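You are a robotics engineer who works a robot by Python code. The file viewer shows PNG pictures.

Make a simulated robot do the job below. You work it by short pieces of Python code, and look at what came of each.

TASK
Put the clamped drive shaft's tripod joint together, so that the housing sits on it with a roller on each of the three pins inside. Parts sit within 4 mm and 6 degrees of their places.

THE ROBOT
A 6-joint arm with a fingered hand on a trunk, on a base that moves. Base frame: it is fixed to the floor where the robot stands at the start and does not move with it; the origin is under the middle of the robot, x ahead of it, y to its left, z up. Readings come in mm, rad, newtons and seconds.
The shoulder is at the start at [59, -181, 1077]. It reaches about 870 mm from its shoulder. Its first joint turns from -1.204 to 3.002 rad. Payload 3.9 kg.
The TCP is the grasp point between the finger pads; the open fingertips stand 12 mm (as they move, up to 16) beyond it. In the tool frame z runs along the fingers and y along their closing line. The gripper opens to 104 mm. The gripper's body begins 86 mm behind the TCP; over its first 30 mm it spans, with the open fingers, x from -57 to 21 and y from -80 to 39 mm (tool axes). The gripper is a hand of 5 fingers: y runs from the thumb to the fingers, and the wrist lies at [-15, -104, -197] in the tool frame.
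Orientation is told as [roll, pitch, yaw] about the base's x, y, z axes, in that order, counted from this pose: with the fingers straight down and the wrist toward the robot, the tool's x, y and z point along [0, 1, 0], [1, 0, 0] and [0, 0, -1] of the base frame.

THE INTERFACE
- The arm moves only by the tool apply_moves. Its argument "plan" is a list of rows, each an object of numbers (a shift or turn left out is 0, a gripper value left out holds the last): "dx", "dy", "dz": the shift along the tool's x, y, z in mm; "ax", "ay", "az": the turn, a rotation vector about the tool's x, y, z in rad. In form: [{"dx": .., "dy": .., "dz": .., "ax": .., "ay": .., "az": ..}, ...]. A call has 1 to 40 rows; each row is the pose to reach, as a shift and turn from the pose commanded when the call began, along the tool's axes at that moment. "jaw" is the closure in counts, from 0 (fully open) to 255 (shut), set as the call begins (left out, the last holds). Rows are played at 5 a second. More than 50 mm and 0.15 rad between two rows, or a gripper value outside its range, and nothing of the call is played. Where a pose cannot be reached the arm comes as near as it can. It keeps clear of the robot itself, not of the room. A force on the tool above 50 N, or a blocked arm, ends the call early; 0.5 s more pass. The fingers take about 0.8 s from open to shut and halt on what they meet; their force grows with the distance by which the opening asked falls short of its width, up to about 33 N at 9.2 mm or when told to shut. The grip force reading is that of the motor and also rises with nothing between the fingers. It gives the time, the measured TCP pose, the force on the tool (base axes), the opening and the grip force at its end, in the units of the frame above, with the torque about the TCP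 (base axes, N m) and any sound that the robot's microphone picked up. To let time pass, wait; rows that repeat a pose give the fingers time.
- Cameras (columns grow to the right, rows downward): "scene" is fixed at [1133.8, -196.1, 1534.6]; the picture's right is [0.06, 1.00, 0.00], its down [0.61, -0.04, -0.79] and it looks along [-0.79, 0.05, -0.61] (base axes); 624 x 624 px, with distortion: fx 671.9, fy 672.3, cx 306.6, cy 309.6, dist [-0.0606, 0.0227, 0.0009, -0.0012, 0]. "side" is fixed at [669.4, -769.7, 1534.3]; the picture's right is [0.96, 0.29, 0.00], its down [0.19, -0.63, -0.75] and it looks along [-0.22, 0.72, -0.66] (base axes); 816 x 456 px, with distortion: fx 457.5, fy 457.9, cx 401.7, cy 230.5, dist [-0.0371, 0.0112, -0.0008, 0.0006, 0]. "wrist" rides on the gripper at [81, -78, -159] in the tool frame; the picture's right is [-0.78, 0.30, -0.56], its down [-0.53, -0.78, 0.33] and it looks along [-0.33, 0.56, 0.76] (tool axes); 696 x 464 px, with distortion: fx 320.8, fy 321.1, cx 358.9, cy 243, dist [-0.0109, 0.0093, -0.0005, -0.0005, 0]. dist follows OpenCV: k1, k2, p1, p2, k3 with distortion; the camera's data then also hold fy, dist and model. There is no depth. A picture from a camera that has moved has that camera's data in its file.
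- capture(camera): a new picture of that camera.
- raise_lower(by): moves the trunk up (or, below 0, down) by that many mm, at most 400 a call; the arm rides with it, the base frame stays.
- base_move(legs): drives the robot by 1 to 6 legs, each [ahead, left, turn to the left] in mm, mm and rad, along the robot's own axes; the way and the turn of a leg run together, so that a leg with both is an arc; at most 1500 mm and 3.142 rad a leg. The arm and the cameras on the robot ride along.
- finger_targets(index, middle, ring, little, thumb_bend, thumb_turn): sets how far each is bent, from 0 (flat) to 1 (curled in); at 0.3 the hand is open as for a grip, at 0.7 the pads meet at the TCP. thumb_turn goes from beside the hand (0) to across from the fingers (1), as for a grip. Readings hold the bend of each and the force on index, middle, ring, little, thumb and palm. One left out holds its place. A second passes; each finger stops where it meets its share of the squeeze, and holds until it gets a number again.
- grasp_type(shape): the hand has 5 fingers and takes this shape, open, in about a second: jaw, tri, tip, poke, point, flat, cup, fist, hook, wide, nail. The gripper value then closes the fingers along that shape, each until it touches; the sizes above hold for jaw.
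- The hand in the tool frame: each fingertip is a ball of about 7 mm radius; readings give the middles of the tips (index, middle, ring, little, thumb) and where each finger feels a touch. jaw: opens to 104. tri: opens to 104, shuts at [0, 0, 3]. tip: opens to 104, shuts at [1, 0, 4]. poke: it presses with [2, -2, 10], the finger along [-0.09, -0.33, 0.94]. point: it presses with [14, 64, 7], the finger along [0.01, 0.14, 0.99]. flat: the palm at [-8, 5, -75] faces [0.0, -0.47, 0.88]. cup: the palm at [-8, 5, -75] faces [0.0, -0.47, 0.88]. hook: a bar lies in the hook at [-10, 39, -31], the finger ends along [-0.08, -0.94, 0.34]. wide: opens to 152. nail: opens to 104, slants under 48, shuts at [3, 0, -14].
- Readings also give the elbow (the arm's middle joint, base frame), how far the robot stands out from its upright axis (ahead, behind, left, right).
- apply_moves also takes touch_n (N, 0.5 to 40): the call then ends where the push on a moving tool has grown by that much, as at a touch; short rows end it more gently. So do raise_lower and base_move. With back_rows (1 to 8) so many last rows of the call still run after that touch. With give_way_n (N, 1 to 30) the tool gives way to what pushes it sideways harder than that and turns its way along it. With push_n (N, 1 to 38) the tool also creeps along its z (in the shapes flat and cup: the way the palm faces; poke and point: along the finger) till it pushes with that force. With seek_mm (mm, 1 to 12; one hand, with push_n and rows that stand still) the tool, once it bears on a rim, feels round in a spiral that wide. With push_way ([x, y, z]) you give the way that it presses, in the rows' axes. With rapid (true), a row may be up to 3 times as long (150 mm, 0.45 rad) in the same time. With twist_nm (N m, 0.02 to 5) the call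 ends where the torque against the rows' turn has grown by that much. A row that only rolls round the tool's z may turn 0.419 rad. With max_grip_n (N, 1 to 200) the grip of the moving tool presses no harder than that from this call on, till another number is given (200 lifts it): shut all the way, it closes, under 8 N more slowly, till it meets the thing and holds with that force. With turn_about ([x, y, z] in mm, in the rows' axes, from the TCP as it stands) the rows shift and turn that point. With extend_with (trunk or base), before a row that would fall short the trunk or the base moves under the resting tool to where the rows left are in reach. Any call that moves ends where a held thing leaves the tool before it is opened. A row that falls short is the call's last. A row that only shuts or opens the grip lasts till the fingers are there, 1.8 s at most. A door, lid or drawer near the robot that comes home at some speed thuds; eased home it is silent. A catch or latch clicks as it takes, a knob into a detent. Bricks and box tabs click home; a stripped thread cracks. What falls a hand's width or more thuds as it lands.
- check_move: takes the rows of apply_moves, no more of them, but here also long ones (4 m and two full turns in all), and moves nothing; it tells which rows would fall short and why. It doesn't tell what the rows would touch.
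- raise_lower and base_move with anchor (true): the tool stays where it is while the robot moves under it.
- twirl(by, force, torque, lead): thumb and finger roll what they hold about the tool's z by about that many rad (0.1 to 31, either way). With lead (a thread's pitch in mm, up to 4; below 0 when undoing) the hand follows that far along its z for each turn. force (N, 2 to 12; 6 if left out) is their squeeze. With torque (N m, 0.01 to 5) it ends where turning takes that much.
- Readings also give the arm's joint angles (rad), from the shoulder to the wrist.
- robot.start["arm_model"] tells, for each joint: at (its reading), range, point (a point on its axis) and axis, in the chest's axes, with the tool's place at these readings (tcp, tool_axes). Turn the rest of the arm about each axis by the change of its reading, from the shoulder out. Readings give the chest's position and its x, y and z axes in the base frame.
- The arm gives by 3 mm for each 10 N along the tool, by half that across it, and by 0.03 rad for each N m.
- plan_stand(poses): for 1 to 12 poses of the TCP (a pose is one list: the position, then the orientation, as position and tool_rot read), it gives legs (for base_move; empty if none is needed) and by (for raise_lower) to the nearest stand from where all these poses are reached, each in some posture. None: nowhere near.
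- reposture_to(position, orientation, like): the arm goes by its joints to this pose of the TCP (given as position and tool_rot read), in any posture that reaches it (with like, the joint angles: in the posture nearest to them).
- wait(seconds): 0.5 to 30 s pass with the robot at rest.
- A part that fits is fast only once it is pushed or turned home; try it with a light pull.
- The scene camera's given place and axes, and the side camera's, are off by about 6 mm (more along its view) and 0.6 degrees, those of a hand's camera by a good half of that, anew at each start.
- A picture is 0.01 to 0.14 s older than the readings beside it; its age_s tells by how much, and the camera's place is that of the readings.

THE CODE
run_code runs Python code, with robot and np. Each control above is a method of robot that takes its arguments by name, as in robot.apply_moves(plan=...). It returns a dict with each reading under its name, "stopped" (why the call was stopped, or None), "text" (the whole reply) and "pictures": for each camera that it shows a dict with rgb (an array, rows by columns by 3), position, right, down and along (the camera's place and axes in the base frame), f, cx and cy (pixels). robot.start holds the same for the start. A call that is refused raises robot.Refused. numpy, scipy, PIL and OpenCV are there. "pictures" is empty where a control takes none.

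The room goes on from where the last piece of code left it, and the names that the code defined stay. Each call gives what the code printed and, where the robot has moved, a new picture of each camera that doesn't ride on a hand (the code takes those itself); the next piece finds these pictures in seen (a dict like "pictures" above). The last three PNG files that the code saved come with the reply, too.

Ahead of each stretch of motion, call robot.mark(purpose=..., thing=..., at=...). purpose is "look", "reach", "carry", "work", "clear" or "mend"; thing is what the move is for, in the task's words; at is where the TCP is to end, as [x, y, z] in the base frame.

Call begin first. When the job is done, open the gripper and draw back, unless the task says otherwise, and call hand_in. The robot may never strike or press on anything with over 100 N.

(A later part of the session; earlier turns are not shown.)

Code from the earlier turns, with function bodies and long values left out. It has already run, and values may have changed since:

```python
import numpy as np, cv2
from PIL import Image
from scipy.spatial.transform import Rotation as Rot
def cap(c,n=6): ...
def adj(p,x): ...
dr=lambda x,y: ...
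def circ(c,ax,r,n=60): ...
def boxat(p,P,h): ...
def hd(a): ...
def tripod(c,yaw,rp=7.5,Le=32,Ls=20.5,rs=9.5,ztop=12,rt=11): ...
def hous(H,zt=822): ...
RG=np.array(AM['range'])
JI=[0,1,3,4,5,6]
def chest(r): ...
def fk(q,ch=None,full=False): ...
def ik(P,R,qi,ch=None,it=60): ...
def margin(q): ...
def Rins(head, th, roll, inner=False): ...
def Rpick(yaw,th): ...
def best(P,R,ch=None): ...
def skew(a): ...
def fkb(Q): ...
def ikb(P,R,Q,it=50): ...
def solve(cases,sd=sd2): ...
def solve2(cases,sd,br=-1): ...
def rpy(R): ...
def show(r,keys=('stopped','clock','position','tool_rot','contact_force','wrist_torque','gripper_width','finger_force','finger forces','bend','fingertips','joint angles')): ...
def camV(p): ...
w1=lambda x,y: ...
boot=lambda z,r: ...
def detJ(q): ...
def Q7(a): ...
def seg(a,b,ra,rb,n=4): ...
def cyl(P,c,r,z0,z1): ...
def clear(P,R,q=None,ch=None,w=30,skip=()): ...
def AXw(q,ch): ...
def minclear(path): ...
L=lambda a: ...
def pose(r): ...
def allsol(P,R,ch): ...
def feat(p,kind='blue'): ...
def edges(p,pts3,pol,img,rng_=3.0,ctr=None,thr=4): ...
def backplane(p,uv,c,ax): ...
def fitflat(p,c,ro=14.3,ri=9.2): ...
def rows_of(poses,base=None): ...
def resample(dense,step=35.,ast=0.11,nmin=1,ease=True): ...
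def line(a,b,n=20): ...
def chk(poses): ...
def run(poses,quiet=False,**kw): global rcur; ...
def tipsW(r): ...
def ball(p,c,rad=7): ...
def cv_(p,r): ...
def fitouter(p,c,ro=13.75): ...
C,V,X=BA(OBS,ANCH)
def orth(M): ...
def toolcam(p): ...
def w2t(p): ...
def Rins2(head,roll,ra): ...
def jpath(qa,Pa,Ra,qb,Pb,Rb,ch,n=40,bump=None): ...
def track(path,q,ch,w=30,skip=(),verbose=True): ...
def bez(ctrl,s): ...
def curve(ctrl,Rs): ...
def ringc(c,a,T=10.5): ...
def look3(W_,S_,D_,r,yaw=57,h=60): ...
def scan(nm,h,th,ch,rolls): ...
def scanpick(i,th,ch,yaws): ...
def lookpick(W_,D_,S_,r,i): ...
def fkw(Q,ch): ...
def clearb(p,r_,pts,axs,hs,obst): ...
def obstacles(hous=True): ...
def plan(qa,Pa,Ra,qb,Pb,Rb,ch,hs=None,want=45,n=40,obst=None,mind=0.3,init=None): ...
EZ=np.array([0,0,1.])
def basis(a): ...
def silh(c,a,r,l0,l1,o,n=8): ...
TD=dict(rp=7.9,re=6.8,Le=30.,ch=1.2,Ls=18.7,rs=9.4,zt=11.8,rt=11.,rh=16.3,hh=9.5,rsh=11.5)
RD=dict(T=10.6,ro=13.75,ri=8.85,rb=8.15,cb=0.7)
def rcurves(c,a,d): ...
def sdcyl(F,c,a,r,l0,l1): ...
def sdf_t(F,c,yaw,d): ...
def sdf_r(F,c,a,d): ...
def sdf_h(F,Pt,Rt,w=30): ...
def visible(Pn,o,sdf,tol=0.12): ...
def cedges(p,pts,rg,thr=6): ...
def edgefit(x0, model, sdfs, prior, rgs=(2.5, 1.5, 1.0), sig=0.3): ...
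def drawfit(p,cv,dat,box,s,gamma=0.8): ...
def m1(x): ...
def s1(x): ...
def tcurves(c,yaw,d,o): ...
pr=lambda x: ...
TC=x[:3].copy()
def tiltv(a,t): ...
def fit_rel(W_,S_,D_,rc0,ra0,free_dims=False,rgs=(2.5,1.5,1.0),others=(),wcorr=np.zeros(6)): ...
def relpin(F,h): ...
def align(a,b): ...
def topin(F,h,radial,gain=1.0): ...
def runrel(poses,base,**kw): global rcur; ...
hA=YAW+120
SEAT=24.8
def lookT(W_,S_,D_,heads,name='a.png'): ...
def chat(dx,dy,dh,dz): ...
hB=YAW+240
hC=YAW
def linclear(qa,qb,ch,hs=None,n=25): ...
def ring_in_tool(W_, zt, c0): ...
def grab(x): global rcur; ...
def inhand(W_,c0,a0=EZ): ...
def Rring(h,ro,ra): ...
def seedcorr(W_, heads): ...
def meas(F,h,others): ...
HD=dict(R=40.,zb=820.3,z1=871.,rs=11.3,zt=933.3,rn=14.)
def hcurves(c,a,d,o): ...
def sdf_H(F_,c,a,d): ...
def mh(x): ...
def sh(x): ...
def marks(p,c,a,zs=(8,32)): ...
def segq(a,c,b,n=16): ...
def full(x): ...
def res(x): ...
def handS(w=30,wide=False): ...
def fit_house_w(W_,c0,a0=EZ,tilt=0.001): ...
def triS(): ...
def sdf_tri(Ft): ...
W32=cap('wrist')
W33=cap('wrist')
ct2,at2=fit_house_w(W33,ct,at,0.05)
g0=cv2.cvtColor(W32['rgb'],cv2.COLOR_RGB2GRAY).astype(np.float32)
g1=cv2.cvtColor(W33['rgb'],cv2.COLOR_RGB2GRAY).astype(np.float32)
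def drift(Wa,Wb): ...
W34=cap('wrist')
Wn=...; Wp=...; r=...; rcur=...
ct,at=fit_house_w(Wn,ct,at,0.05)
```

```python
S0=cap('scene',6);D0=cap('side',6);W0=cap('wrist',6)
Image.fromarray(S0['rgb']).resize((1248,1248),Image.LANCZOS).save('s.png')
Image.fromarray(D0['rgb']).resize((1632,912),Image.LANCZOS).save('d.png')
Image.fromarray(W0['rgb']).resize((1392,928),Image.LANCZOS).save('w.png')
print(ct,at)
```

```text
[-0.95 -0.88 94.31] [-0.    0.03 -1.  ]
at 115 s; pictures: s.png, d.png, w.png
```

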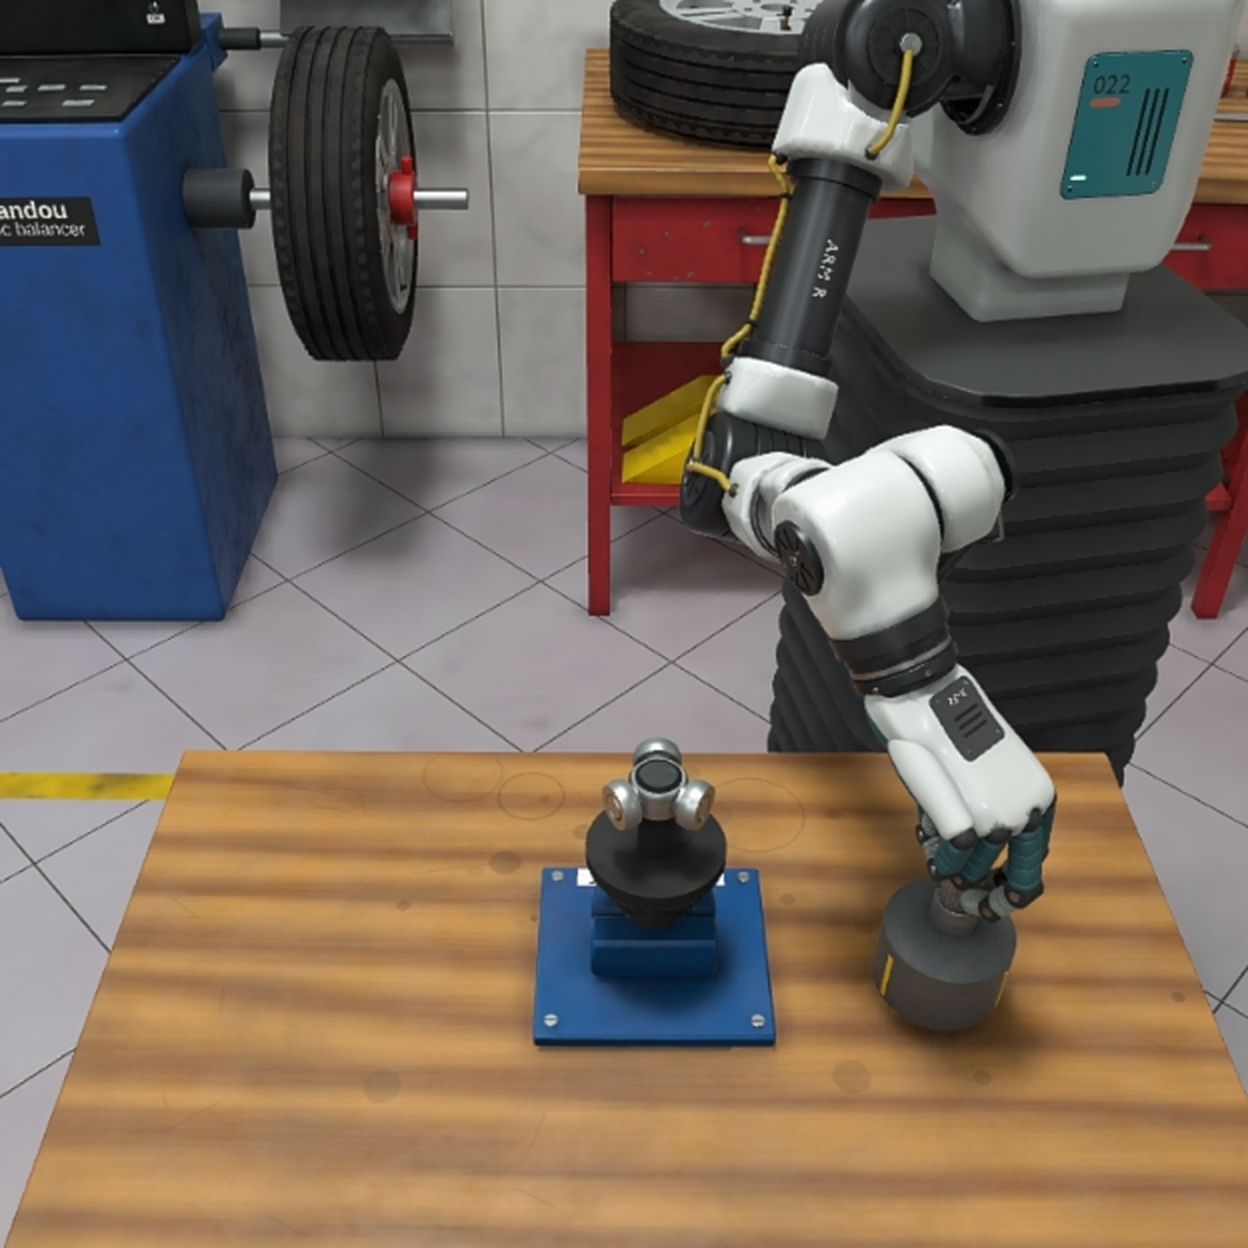

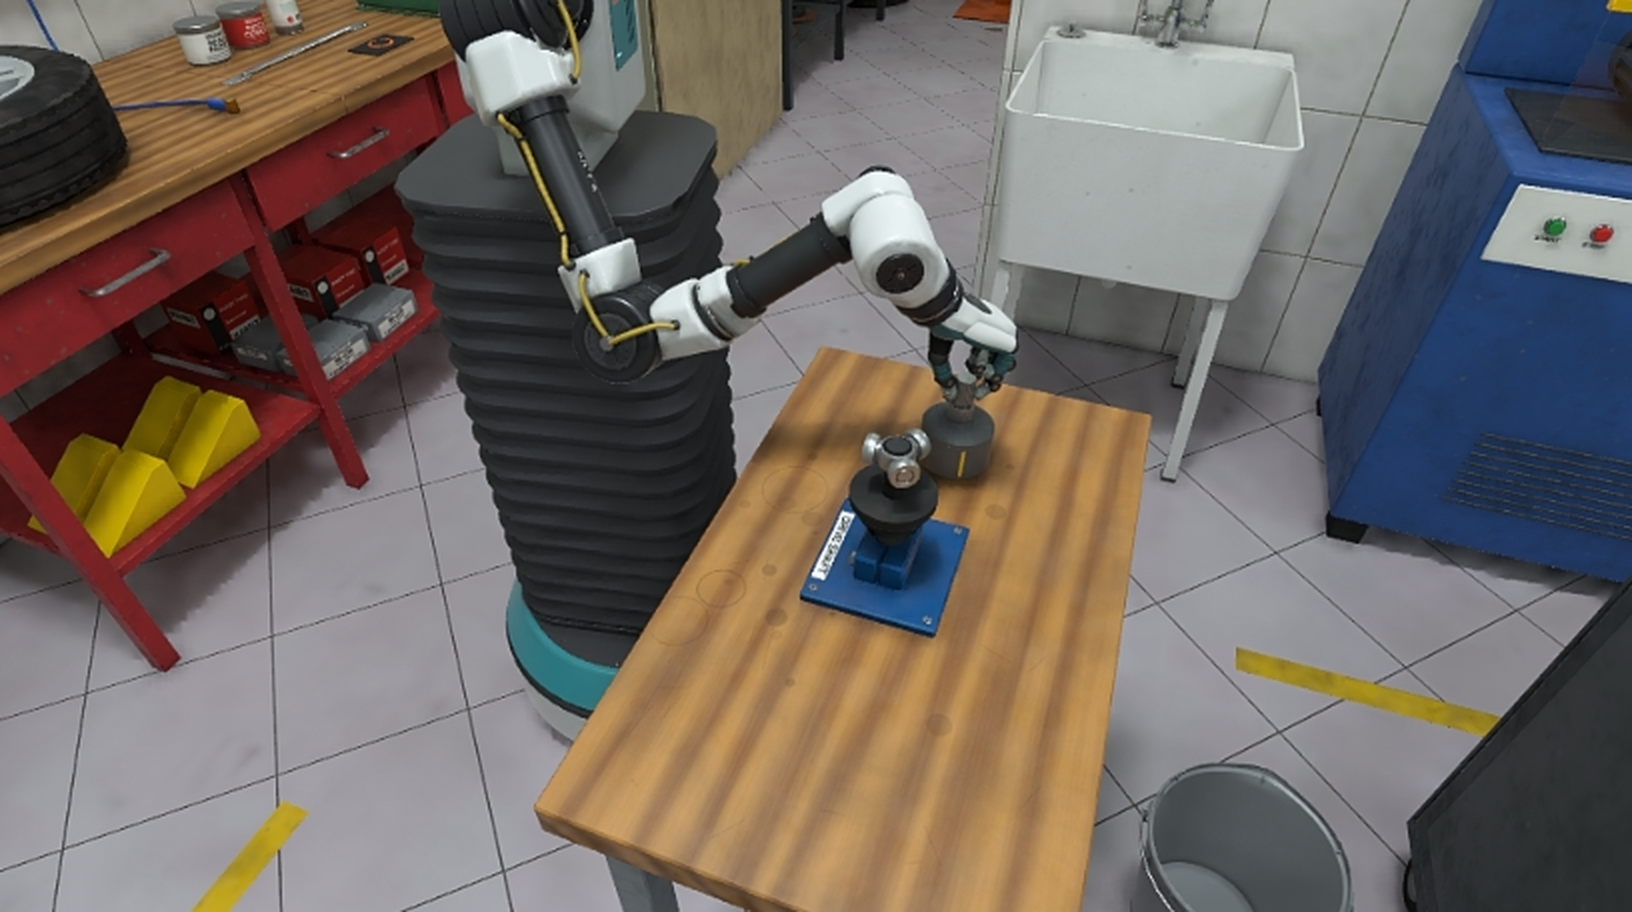

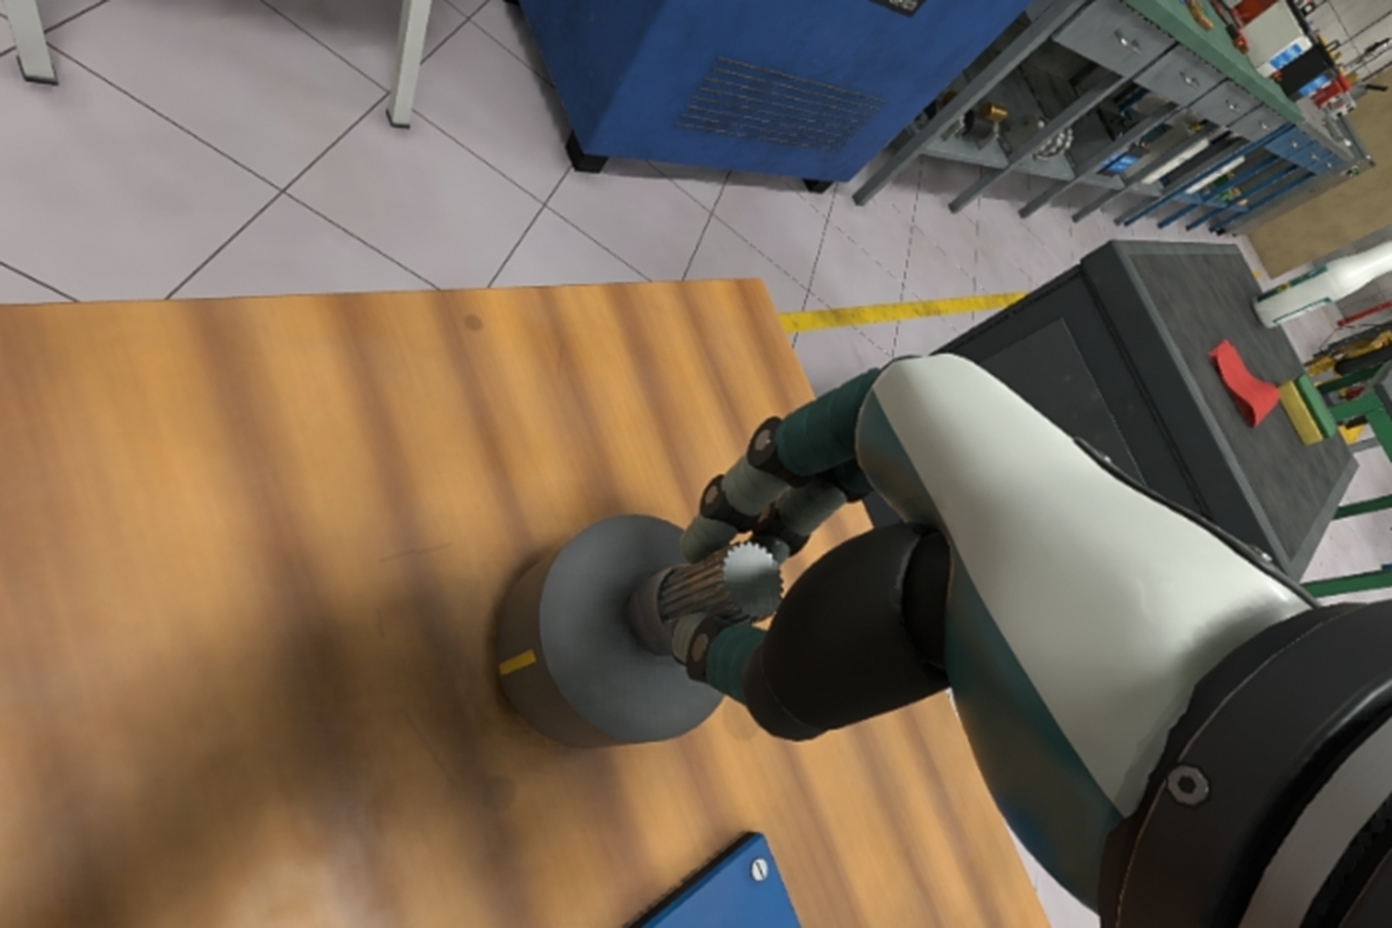

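```python
def fit_house(S_,D_,W_,c0,a0,r=None,name='a.png',tilt=0.05,useW=False,extra=None,rgs=(3,1.8,1.2)):
    P_,R_=pose(r or rcur)
    cams=[adj(S_,C['scene']),adj(D_,C['side'])]+([camV(W_)] if useW else [])
    for c_,src in zip(cams,(S_,D_,W_)): src.setdefault('cache',{});c_['cache']=src['cache']
    def model(x): return [(c_,hcurves(x[:3],tiltv(a0,x[3:]),HD,c_['position'])) for c_ in cams]
    def sd_(x):
        def f(F_):
            s=np.minimum(sdf_H(F_,x[:3],tiltv(a0,x[3:]),HD),sdf_tri((F_-P_)@R_))
            s=np.minimum(s,sdcyl(F_,TC,EZ,33,-15,15)) if x[2]>992 or np.linalg.norm(x[:2]-TC[:2])>60 else s
            return s
        return [f]*len(cams)
    x0=np.r_[c0,0,0];x,sd,data=edgefit(x0,model,sd_,lambda x:(x-x0)/np.array([4,4,4,tilt,tilt]),rgs)
    c=x[:3];a=tiltv(a0,x[3:])
    ims=[drawfit(c_,cv,d_,boxat(c_,c+a*45,h),s,0.7) for (c_,cv),d_,(h,s) in zip(model(x),data,((60,6),(45,8),(120,3)))]
    Image.fromarray(np.hstack(ims)).save(name)
    return c,a,sd,cams
P,R=pose(rcur)
c0=P+R@ct;a0=R@at
print(c0,a0)
c,a,sd,cams=fit_house(S0,D0,W0,c0,a0)
print(c,a,sd)
for p in cams: print(marks(p,c,a))
ct1,at1=fit_house_w(W0,ct,at,0.03);print(ct1,at1)
import shutil;shutil.copy('a.png','b.png')
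Pt,Rt=w2t(W0);print(Pt,P,Pt+Rt@ct1,Rt@at1)
print(marks(camV(W0),Pt+Rt@ct1,Rt@at1))
c,a,sd,cams=fit_house(S0,D0,W0,c0,a0)
```

```text
[601.22  48.92 835.79] [0.03 0.02 1.  ]
[602.14  48.48 835.59] [0.03 0.02 1.  ] [0.3  0.25 0.28 0.01 0.01]
[(288.8, 100, 0.72), (43.2, 50, 0.3)]
[(289.2, 78, 0.96)]
[-1.07 -0.83 94.37] [ 0.    0.03 -1.  ]
[600.01  50.74 929.11] [601.7  49.9 930.1] [599.81  49.72 834.74] [0.03 0.02 1.  ]
[(169.2, 76, 1.0), (243.1, 47, 0.3)]
at 115 s; pictures: b.png, a.png
```

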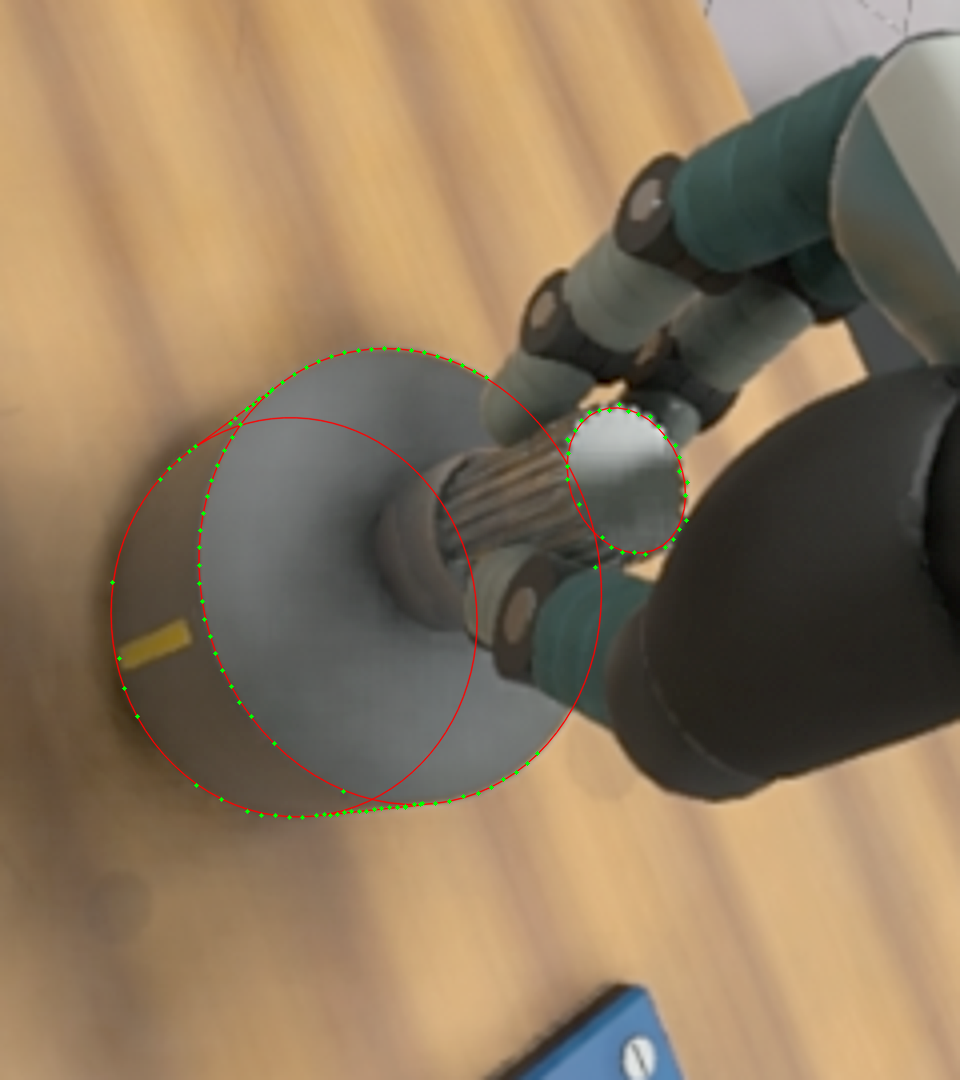

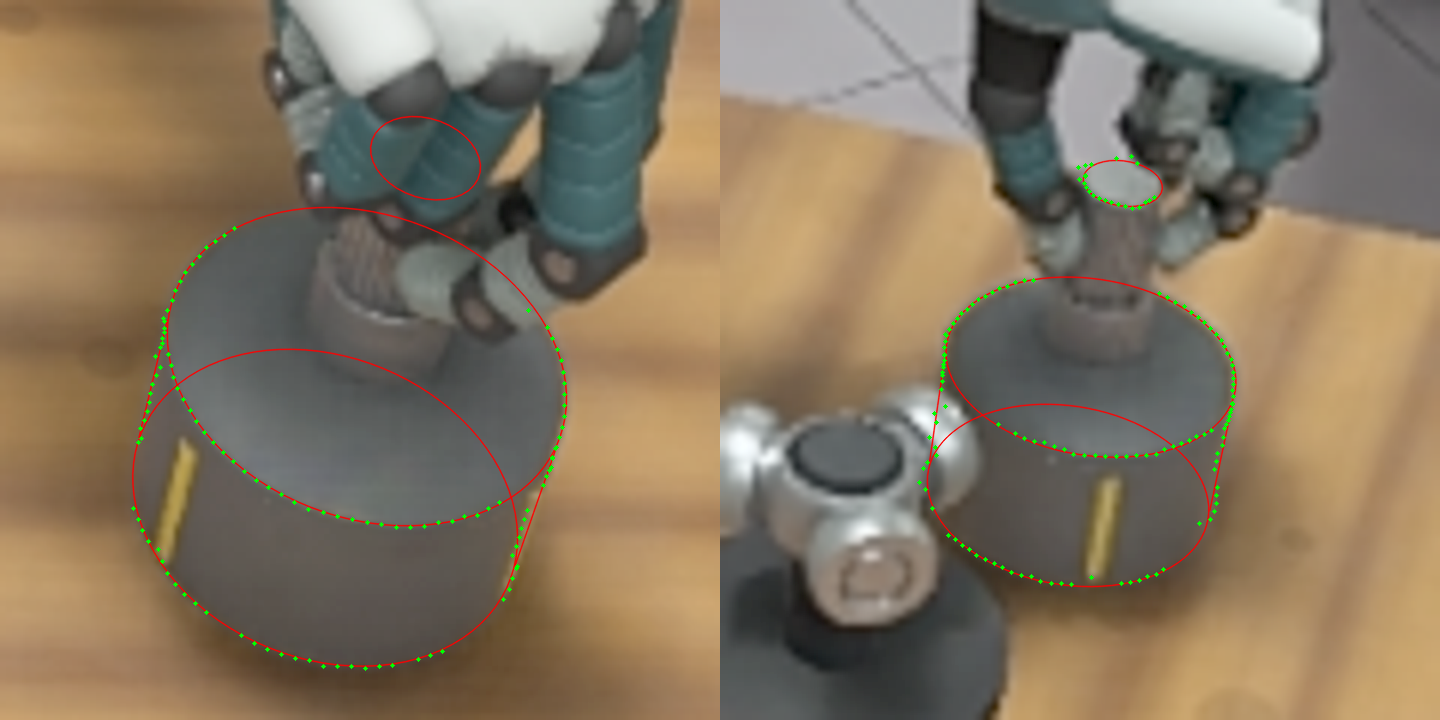

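```python
P,R=pose(rcur)
# housing frame relative to the reading pose (as seen by the fixed cameras)
c_t=R.T@(c-P);a_t=R.T@a;print(c_t,a_t)
m_w=hd(289.1);m_t=R.T@m_w
def goal(cb,c_t,a_t,m_t,head=296.5):
    m=m_t-a_t*(m_t@a_t);m/=np.linalg.norm(m)
    A=np.c_[m,np.cross(a_t,m),a_t];B=np.c_[hd(head),np.cross(EZ,hd(head)),EZ]
    Rg=B@A.T;return np.array(cb)-Rg@c_t,Rg
Pg,Rg=goal([TC[0],TC[1],1003],c_t,a_t,m_t);print(Pg,rpy(Rg))
cp,cR=chest(rcur);q=np.array(rcur['joint angles'])
for up in (0,30,60,75):
    ch=(cp+[0,0,up],cR);qq=q.copy();out=[]
    for z in (0,-30,-65,-30,0,40):
        qq,e=ik(Pg+[0,0,z],Rg,qq,ch,200);out.append((z,round(e,4),round(margin(qq),2),round(detJ(qq),2)))
    print(up,out,qq)
```

```text
[-1.87 -0.42 94.5 ] [ 0.    0.03 -1.  ]
[ 562.45 -131.55 1097.47] [ 0.   -0.03  0.79]
0 [(0, np.float64(0.0001), np.float64(0.7), np.float64(-0.1)), (-30, np.float64(0.0001), np.float64(0.69), np.float64(-0.09)), (-65, np.float64(0.0), np.float64(0.7), np.float64(-0.14)), (-30, np.float64(0.0001), np.float64(0.69), np.float64(-0.09)), (0, np.float64(0.0), np.float64(0.7), np.float64(-0.1)), (40, np.float64(0.0), np.float64(0.69), np.float64(-0.2))] [ 0.37  1.42  0.    1.81  1.76 -1.32 -0.38]
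30 [(0, np.float64(0.0), np.float64(0.69), np.float64(-0.09)), (-30, np.float64(0.0), np.float64(0.7), np.float64(-0.13)), (-65, np.float64(0.0), np.float64(0.72), np.float64(-0.22)), (-30, np.float64(0.0001), np.float64(0.7), np.float64(-0.13)), (0, np.float64(0.0001), np.float64(0.69), np.float64(-0.09)), (40, np.float64(0.0), np.float64(0.7), np.float64(-0.12))] [ 0.21  1.51  0.    1.82  1.82 -1.15 -0.43]
60 [(0, np.float64(0.0001), np.float64(0.7), np.float64(-0.13)), (-30, np.float64(0.0), np.float64(0.71), np.float64(-0.21)), (-65, np.float64(0.0), np.float64(0.74), np.float64(-0.31)), (-30, np.float64(0.0001), np.float64(0.71), np.float64(-0.21)), (0, np.float64(0.0001), np.float64(0.7), np.float64(-0.13)), (40, np.float64(0.0001), np.float64(0.69), np.float64(-0.08))] [ 0.09  1.55  0.    1.82  1.85 -1.03 -0.47]
75 [(0, np.float64(0.0), np.float64(0.7), np.float64(-0.17)), (-30, np.float64(0.0), np.float64(0.72), np.float64(-0.25)), (-65, np.float64(0.0001), np.float64(0.76), np.float64(-0.35)), (-30, np.float64(0.0001), np.float64(0.72), np.float64(-0.25)), (0, np.float64(0.0001), np.float64(0.7), np.float64(-0.17)), (40, np.float64(0.0), np.float64(0.69), np.float64(-0.09))] [ 0.06  1.53  0.    1.82  1.84 -1.   -0.48]
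at 115 s; pictures: none, as the robot has not moved
```

```python
print(RG[JI]);print(fk(q,(cp,cR))[0],P)
np.set_printoptions(precision=3,suppress=True)
def path_carry(P0,R0,Pg,Rg,n=40):
    rv=Rot.from_matrix(R0.T@Rg).as_rotvec()
    ctrl=[P0,np.r_[P0[:2],Pg[2]+10],np.r_[P0[:2]*0.8+Pg[:2]*0.2,Pg[2]+28],np.r_[P0[:2]*0.15+Pg[:2]*0.85,Pg[2]+16],Pg]
    return curve([np.array(c_) for c_ in ctrl],[R0@Rot.from_rotvec(rv*s).as_matrix() for s in np.linspace(0,1,n)])
for up in (0,60,78):
    ch=(cp+[0,0,up],cR);qq=q.copy();print('up',up)
    pa=path_carry(P+[0,0,up],R,Pg,Rg)+line((Pg,Rg),(Pg-[0,0,70],Rg),8)
    for i,(P_,R_) in enumerate(pa):
        qq,e=ik(P_,R_,qq,ch,200)
        if i%4==3 or i==0: print(i,P_.round(),round(e,4),qq,round(margin(qq),2),round(detJ(qq),2))
```

```text
[[-1.15  2.96]
 [-0.4   2.57]
 [ 0.03  2.51]
 [-2.86  2.86]
 [-2.01  2.01]
 [-3.    3.  ]]
[600.87  52.91 932.44] [601.7  49.9 930.1]
up 0
0 [602.  50. 930.] 0.0 [ 0.345  0.366  0.     1.872  0.657 -1.568 -0.314] 0.44 -0.89
3 [601.  49. 979.] 0.0 [ 0.416  0.409  0.     1.937  0.717 -1.675 -0.247] 0.33 -0.79
7 [ 600.   42. 1030.] 0.0 [ 0.5    0.474  0.     1.982  0.811 -1.766 -0.179] 0.24 -0.7
11 [ 597.   30. 1065.] 0.0 [ 0.559  0.556  0.     2.     0.919 -1.803 -0.129] 0.2 -0.64
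15 [ 594.   12. 1089.] 0.0 [ 0.586  0.661  0.     2.003  1.038 -1.791 -0.099] 0.22 -0.59
19 [ 589.  -10. 1103.] 0.0 [ 0.58   0.787  0.     1.994  1.162 -1.733 -0.094] 0.27 -0.55
23 [ 583.  -37. 1110.] 0.0 [ 0.545  0.931  0.     1.975  1.29  -1.639 -0.116] 0.37 -0.5
27 [ 577.  -65. 1111.] 0.0 [ 0.481  1.085  0.     1.944  1.421 -1.517 -0.167] 0.49 -0.42
31 [ 571.  -92. 1109.] 0.0 [ 0.391  1.242  0.     1.904  1.555 -1.378 -0.243] 0.61 -0.32
35 [ 566. -115. 1104.] 0.0 [ 0.282  1.392  0.     1.859  1.697 -1.235 -0.339] 0.65 -0.21
39 [ 562. -132. 1097.] 0.0 [ 0.166  1.526  0.     1.818  1.839 -1.102 -0.442] 0.7 -0.1
43 [ 562. -132. 1067.] 0.0 [ 0.069  1.536  0.     1.819  1.842 -1.01  -0.475] 0.69 -0.09
47 [ 562. -132. 1027.] 0.0001 [ 0.034  1.44   0.     1.811  1.748 -1.002 -0.49 ] 0.7 -0.16
up 60
0 [602.  50. 990.] 0.0 [ 0.345  0.366  0.     1.872  0.657 -1.568 -0.314] 0.44 -0.89
3 [ 601.   49. 1023.] 0.0 [ 0.39   0.398  0.     1.918  0.701 -1.638 -0.271] 0.37 -0.82
7 [ 600.   42. 1057.] 0.0 [ 0.436  0.456  0.     1.956  0.776 -1.695 -0.224] 0.31 -0.74
11 [ 597.   30. 1081.] 0.0 [ 0.462  0.536  0.     1.979  0.87  -1.71  -0.187] 0.3 -0.68
15 [ 594.   12. 1097.] 0.0 [ 0.464  0.642  0.     1.989  0.98  -1.682 -0.162] 0.33 -0.63
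19 [ 589.  -10. 1107.] 0.0 [ 0.44   0.772  0.     1.988  1.102 -1.612 -0.155] 0.4 -0.57
23 [ 583.  -37. 1111.] 0.0 [ 0.391  0.92   0.     1.973  1.232 -1.506 -0.173] 0.5 -0.5
27 [ 577.  -65. 1111.] 0.0 [ 0.318  1.077  0.     1.944  1.367 -1.374 -0.219] 0.57 -0.41
31 [ 571.  -92. 1109.] 0.0 [ 0.225  1.233  0.     1.903  1.509 -1.231 -0.294] 0.61 -0.31
35 [ 566. -115. 1104.] 0.0001 [ 0.123  1.372  0.     1.857  1.654 -1.095 -0.39 ] 0.66 -0.2
39 [ 562. -132. 1097.] 0.0 [ 0.039  1.469  0.     1.814  1.775 -0.998 -0.486] 0.7 -0.13
43 [ 562. -132. 1067.] 0.0 [ 0.032  1.375  0.     1.801  1.69  -1.016 -0.5  ] 0.71 -0.21
47 [ 562. -132. 1027.] 0.0 [ 0.034  1.246  0.     1.767  1.582 -1.048 -0.536] 0.75 -0.32
up 78
0 [ 602.   50. 1008.] 0.0 [ 0.345  0.366  0.     1.872  0.657 -1.568 -0.314] 0.44 -0.89
3 [ 601.   49. 1036.] 0.0 [ 0.382  0.395  0.     1.912  0.697 -1.627 -0.279] 0.38 -0.83
7 [ 600.   42. 1065.] 0.0 [ 0.419  0.449  0.     1.947  0.766 -1.673 -0.239] 0.33 -0.76
11 [ 597.   30. 1086.] 0.0 [ 0.437  0.528  0.     1.969  0.854 -1.682 -0.206] 0.32 -0.7
15 [ 594.   12. 1100.] 0.0 [ 0.432  0.632  0.     1.98   0.961 -1.651 -0.183] 0.36 -0.65
19 [ 589.  -10. 1108.] 0.0 [ 0.404  0.76   0.     1.979  1.081 -1.58  -0.177] 0.43 -0.59
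23 [ 583.  -37. 1112.] 0.0 [ 0.353  0.906  0.     1.965  1.209 -1.475 -0.194] 0.53 -0.52
27 [ 577.  -65. 1112.] 0.0 [ 0.281  1.06   0.     1.937  1.343 -1.346 -0.239] 0.58 -0.42
31 [ 571.  -92. 1109.] 0.0 [ 0.193  1.209  0.     1.896  1.482 -1.209 -0.312] 0.62 -0.32
35 [ 566. -115. 1104.] 0.0 [ 0.101  1.336  0.     1.85   1.619 -1.086 -0.404] 0.66 -0.23
39 [ 562. -132. 1097.] 0.0 [ 0.033  1.414  0.     1.807  1.724 -1.008 -0.493] 0.71 -0.18
43 [ 562. -132. 1067.] 0.0 [ 0.032  1.317  0.     1.788  1.64  -1.03  -0.513] 0.73 -0.26
47 [ 562. -132. 1027.] 0.0 [ 0.038  1.189  0.     1.746  1.539 -1.062 -0.559] 0.77 -0.38
at 115 s; pictures: none, as the robot has not moved
```

```python
robot.mark(purpose='carry',thing='housing onto the tripod',at=[float(v) for v in Pg])
r=robot.raise_lower(by=75);rcur=r;print(r['text'])
W1=cap('wrist',4);drift(W0,W1)
P,R=pose(rcur)
pa=resample(path_carry(P,R,Pg,Rg),step=16,ast=0.05);print(len(pa),chk(pa))
for P_,R_ in pa:
    cb=P_+R_@c_t;print(cb.round(1),round(np.linalg.norm(cb[:2]-TC[:2]),1))
```

```text
clock: 116.5
position: [599.7, 49.3, 1002.4]
tool_rot: [0.005, 0.002, 0.66]
contact_force: [-0.2, -1.2, -15.4]
wrist_torque: [0.03, 0.04, 0.0]
gripper_width: 14.1
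finger_force: 28.2
shape: tri
bend: [0.65, 0.64, 1.0, 1.0, 0.64, 1.0]
finger forces: [12.4, 11.6, 0.1, 0.1, 21.1, 0.0]
fingertips: [[8.6, 14.2, 3.9], [-12.0, 14.5, 4.7], [-24.6, -3.9, -65.1], [-37.2, -6.0, -70.8], [0.8, -14.0, 1.9]]
touch: [[7.4, 10.6, 3.3], [-8.5, 12.0, 3.6], -, -, [-0.2, -9.5, 2.3]]
joint angles: [0.337, 0.351, 0.0, 1.862, 0.641, -1.573, -0.323]
elbow: [244.4, -24.6, 1064.4]
trunk travel left (down, up): [-451.0, 6.0]
robot x, y, heading: [60.1, 250.9, 0.144]
stands out: [563.0, 317.0, 284.0, 383.0]
chest position: [34.6, 238.8, 1347.4]
chest axes: [[0.99, 0.1408, -0.0027], [-0.1408, 0.99, 0.0037], [0.0032, -0.0032, 1.0]]
top [-0.362  0.033] mark ? neck [-1.179 -1.012] thumb [-0.699 -2.621] index [ 0.268 -0.741] 
18 every row is in reach
fingertips at the last pose, as now bent (base frame): [[566.0, -115.0, 1096.0], [582.0, -129.0, 1096.0], [576.0, -154.0, 1165.0], [583.0, -164.0, 1170.0], [552.0, -141.0, 1097.0]]
[600.1  47.7 917.1] 182.0
[600.   47.  932.3] 181.3
[599.8  45.3 947.4] 179.6
[599.2  42.  962.3] 176.3
[598.3  36.7 976.5] 170.9
[596.8  28.8 989.3] 162.8
[594.7  18.  999.8] 151.9
[ 592.2    5.3 1007.5] 138.9
[ 589.5   -8.7 1012.5] 124.6
[ 586.6  -23.2 1015.6] 109.8
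[ 583.7  -37.9 1017.2] 94.8
[ 580.8  -52.8 1017.5] 79.7
[ 577.8  -67.6 1016.9] 64.6
[ 574.9  -82.4 1015.5] 49.5
[ 572.   -97.  1013.3] 34.6
[ 569.1 -111.5 1010.1] 19.8
[ 566.4 -125.6 1005.6] 5.4
[ 565.4 -131.  1003. ] 0.0
at 117 s; pictures: scene, side
```

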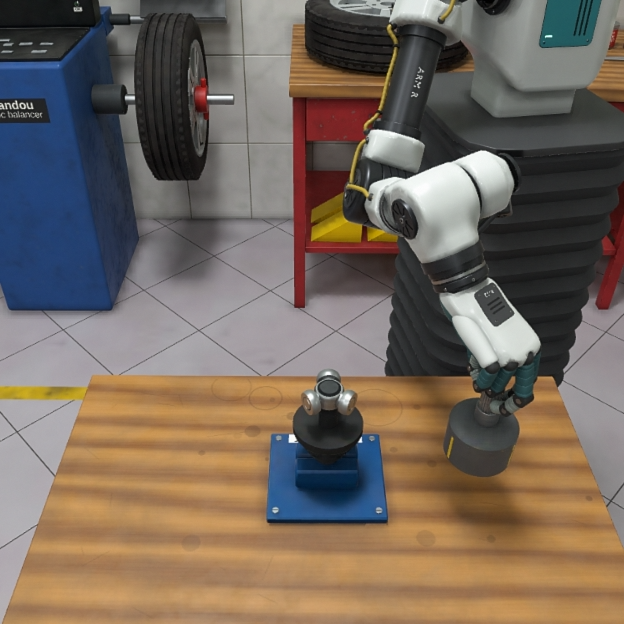

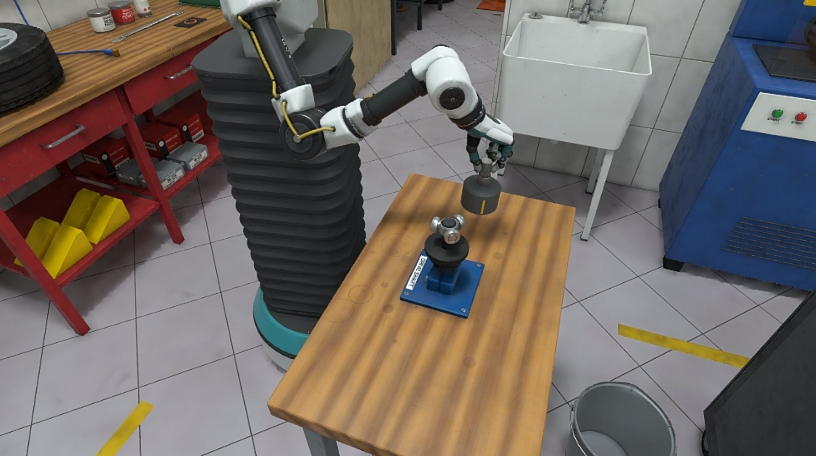

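```python
S1=cap('scene',6);D1=cap('side',6)
ct1,at1=fit_house_w(W1,ct1,at1,0.03);print(ct1,at1);shutil.copy('a.png','b.png')
Pt,Rt=w2t(W1);print(Pt,P,Pt+Rt@ct1,Rt@at1,marks(camV(W1),Pt+Rt@ct1,Rt@at1))
c,a,sd,cams=fit_house(S1,D1,W1,P+R@c_t,R@a_t)
print(c,a,sd,R.T@(c-P),R.T@a)
for p in cams: print(marks(p,c,a))
```

```text
[ 0.769 -0.14  95.694] [-0.02   0.032 -0.999]
[ 599.12    48.278 1002.545] [ 599.7   49.3 1002.4] [598.191  49.115 906.856] [0.041 0.001 0.999] [(166.7, 86, 0.99), (241.3, 50, 0.33)]
[600.41   48.641 907.177] [0.037 0.007 0.999] [0.187 0.181 0.184 0.003 0.004] [-1.432  0.348 95.217] [-0.012  0.031 -0.999]
[(286.5, 98, 0.68), (43.8, 59, 0.3)]
[(286.4, 85, 0.97), (342.6, 40, 0.3)]
at 117 s; pictures: b.png, a.png
```

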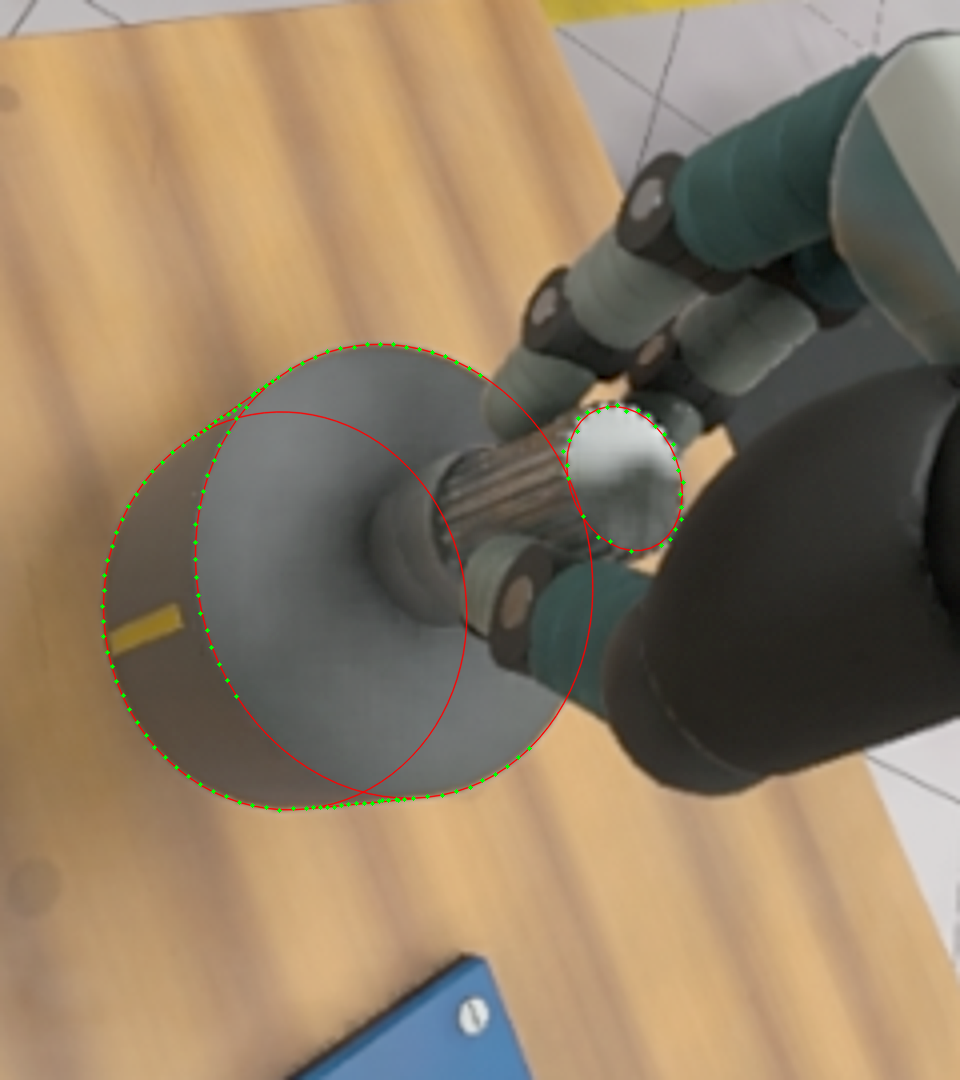

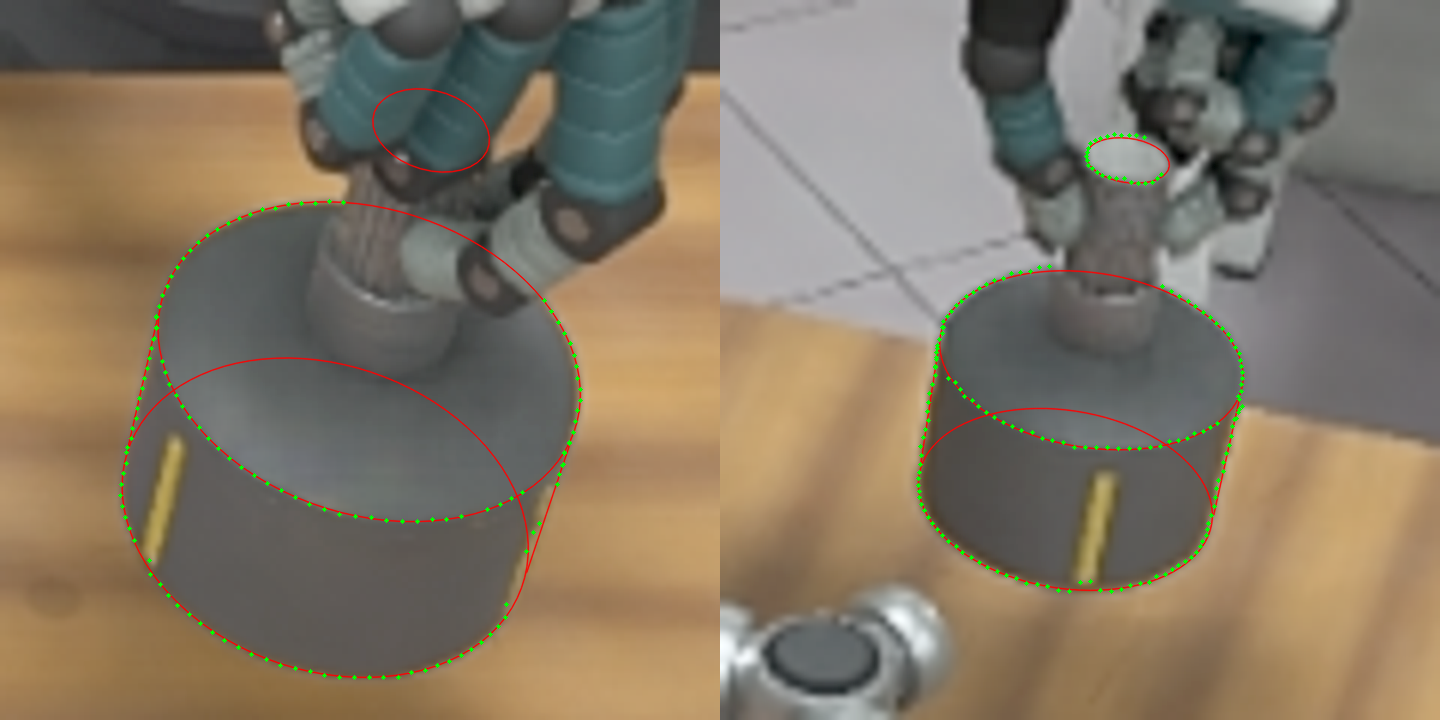

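```python
P,R=pose(rcur)
c_t=R.T@(c-P);a_t=R.T@a;m_t=R.T@hd(286.5)
Pg,Rg=goal([TC[0],TC[1],1003],c_t,a_t,m_t);print(Pg,rpy(Rg))
pa=resample(path_carry(P,R,Pg,Rg),step=16,ast=0.05)
ch=chest(rcur);qq=np.array(rcur['joint angles'])
for P_,R_ in pa+line((Pg,Rg),(Pg-[0,0,70],Rg),4):
    qq,e=ik(P_,R_,qq,ch,200)
    if P_[1]<-100: print(P_.round(),round(e,4),qq,round(margin(qq),2),round(detJ(qq),2))
print(chk(pa+line((Pg,Rg),(Pg-[0,0,70],Rg),4)))
```

```text
[ 561.21  -131.684 1098.135] [-0.012 -0.031  0.835]
[ 565. -112. 1105.] 0.0 [ 0.169  1.249  0.     1.834  1.568 -1.195 -0.438] 0.68 -0.32
[ 562. -126. 1101.] 0.0 [ 0.124  1.306  0.     1.799  1.643 -1.141 -0.507] 0.71 -0.28
[ 561. -132. 1098.] 0.0 [ 0.108  1.324  0.     1.784  1.671 -1.125 -0.538] 0.73 -0.27
[ 561. -132. 1098.] 0.0 [ 0.108  1.324  0.     1.784  1.671 -1.125 -0.538] 0.73 -0.27
[ 561. -132. 1075.] 0.0001 [ 0.089  1.271  0.     1.769  1.625 -1.119 -0.56 ] 0.74 -0.32
[ 561. -132. 1051.] 0.0001 [ 0.079  1.212  0.     1.749  1.577 -1.121 -0.587] 0.76 -0.37
[ 561. -132. 1028.] 0.0 [ 0.074  1.15   0.     1.723  1.528 -1.127 -0.618] 0.79 -0.43
every row is in reach
fingertips at the last pose, as now bent (base frame): [[565.0, -115.0, 1026.0], [581.0, -128.0, 1027.0], [575.0, -152.0, 1096.0], [583.0, -162.0, 1101.0], [552.0, -141.0, 1027.0]]
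at 117 s; pictures: scene, side
```

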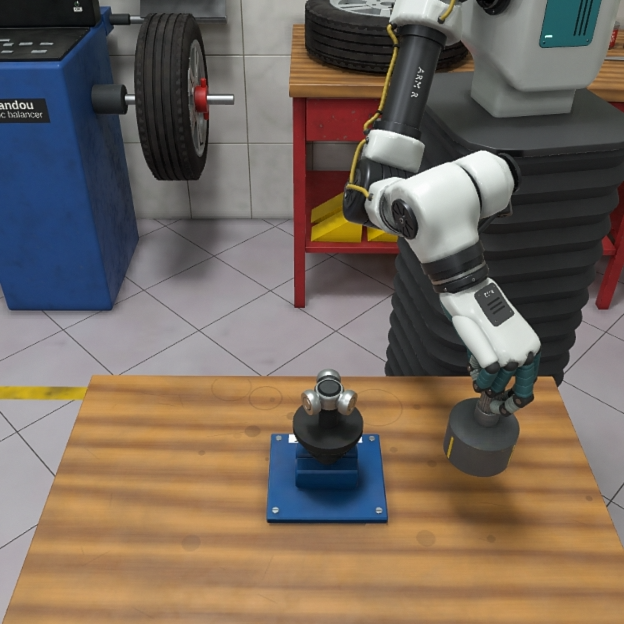

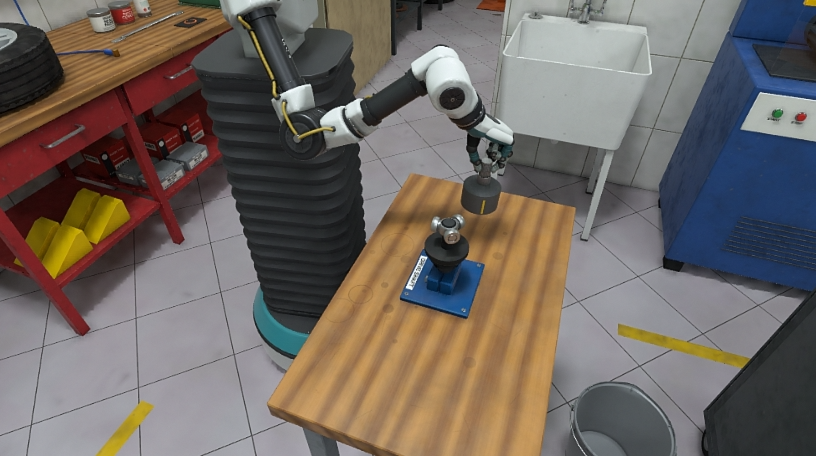

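```python
print(TD,RD,SEAT)
lookT(None,S1,D1,[hA,hB,hC],'t.png')
robot.mark(purpose='carry',thing='housing onto the tripod',at=[float(v) for v in Pg])
r=runrel(pa,pose(rcur))
S2=cap('scene',6);D2=cap('side',6);W2=cap('wrist',6)
P,R=pose(rcur)
ct2,at2=fit_house_w(W2,ct1,at1,0.03);print(ct2,at2);shutil.copy('a.png','b.png')
Pt,Rt=w2t(W2);print(Pt,P,Pt+Rt@ct2,Rt@at2,marks(camV(W2),Pt+Rt@ct2,Rt@at2))
c,a,sd,cams=fit_house(S2,D2,W2,P+R@c_t,R@a_t)
print(c,a,sd,R.T@(c-P),R.T@a)
for p in cams: print(marks(p,c,a))
```

```text
{'rp': np.float64(7.955749327069132), 're': np.float64(6.761690542666265), 'Le': np.float64(30.154094597230472), 'ch': 1.2, 'Ls': np.float64(18.99483033227969), 'rs': np.float64(9.581651554018784), 'zt': np.float64(12.0), 'rt': np.float64(11.0), 'rh': 16.3, 'hh': 9.5, 'rsh': np.float64(11.251849753094902)} {'T': 10.9, 'ro': 13.68, 'ri': 8.95, 'rb': 8.38, 'cb': 0.6} 24.8
clock: 120.5|position: [561.5, -131.3, 1101.0]|tool_rot: [-0.015, -0.033, 0.83]|contact_force: [-0.2, -0.8, -13.9]|wrist_torque: [-0.01, 0.1, -0.02]|gripper_width: 14.5|finger_force: 27.5|finger forces: [10.2, 15.7, 0.0, 0.0, 19.8, 0.1]|fingertips: [[9.0, 12.3, 3.3], [-13.9, 15.5, 3.8], [-24.6, -3.9, -65.1], [-37.2, -6.0, -70.8], [-0.2, -12.9, 2.1]]|touch: [[5.6, 8.8, 3.4], [-12.7, 11.7, 3.4], -, -, [-0.8, -9.2, 1.6]]|joint angles: [0.087, 1.358, 0.0, 1.815, 1.677, -1.093, -0.508]
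[ 1.811 -4.229 98.07 ] [-0.048  0.074 -0.996]
[ 561.123 -130.956 1100.214] [ 561.5 -131.3 1101. ] [ 560.302 -131.353 1002.041] [0.051 0.007 0.999] [(176.5, 99, 0.99), (112.6, 56, 0.3)]
[ 563.628 -131.845 1003.816] [0.03  0.001 1.   ] [0.158 0.123 0.143 0.003 0.004] [-0.481 -2.173 97.183] [-0.036  0.054 -0.998]
[(298.2, 95, 0.58), (59.5, 61, 0.42)]
[(300.5, 99, 0.92), (348.1, 37, 0.3)]
at 121 s; pictures: scene, side, t.png, b.png, a.png
```

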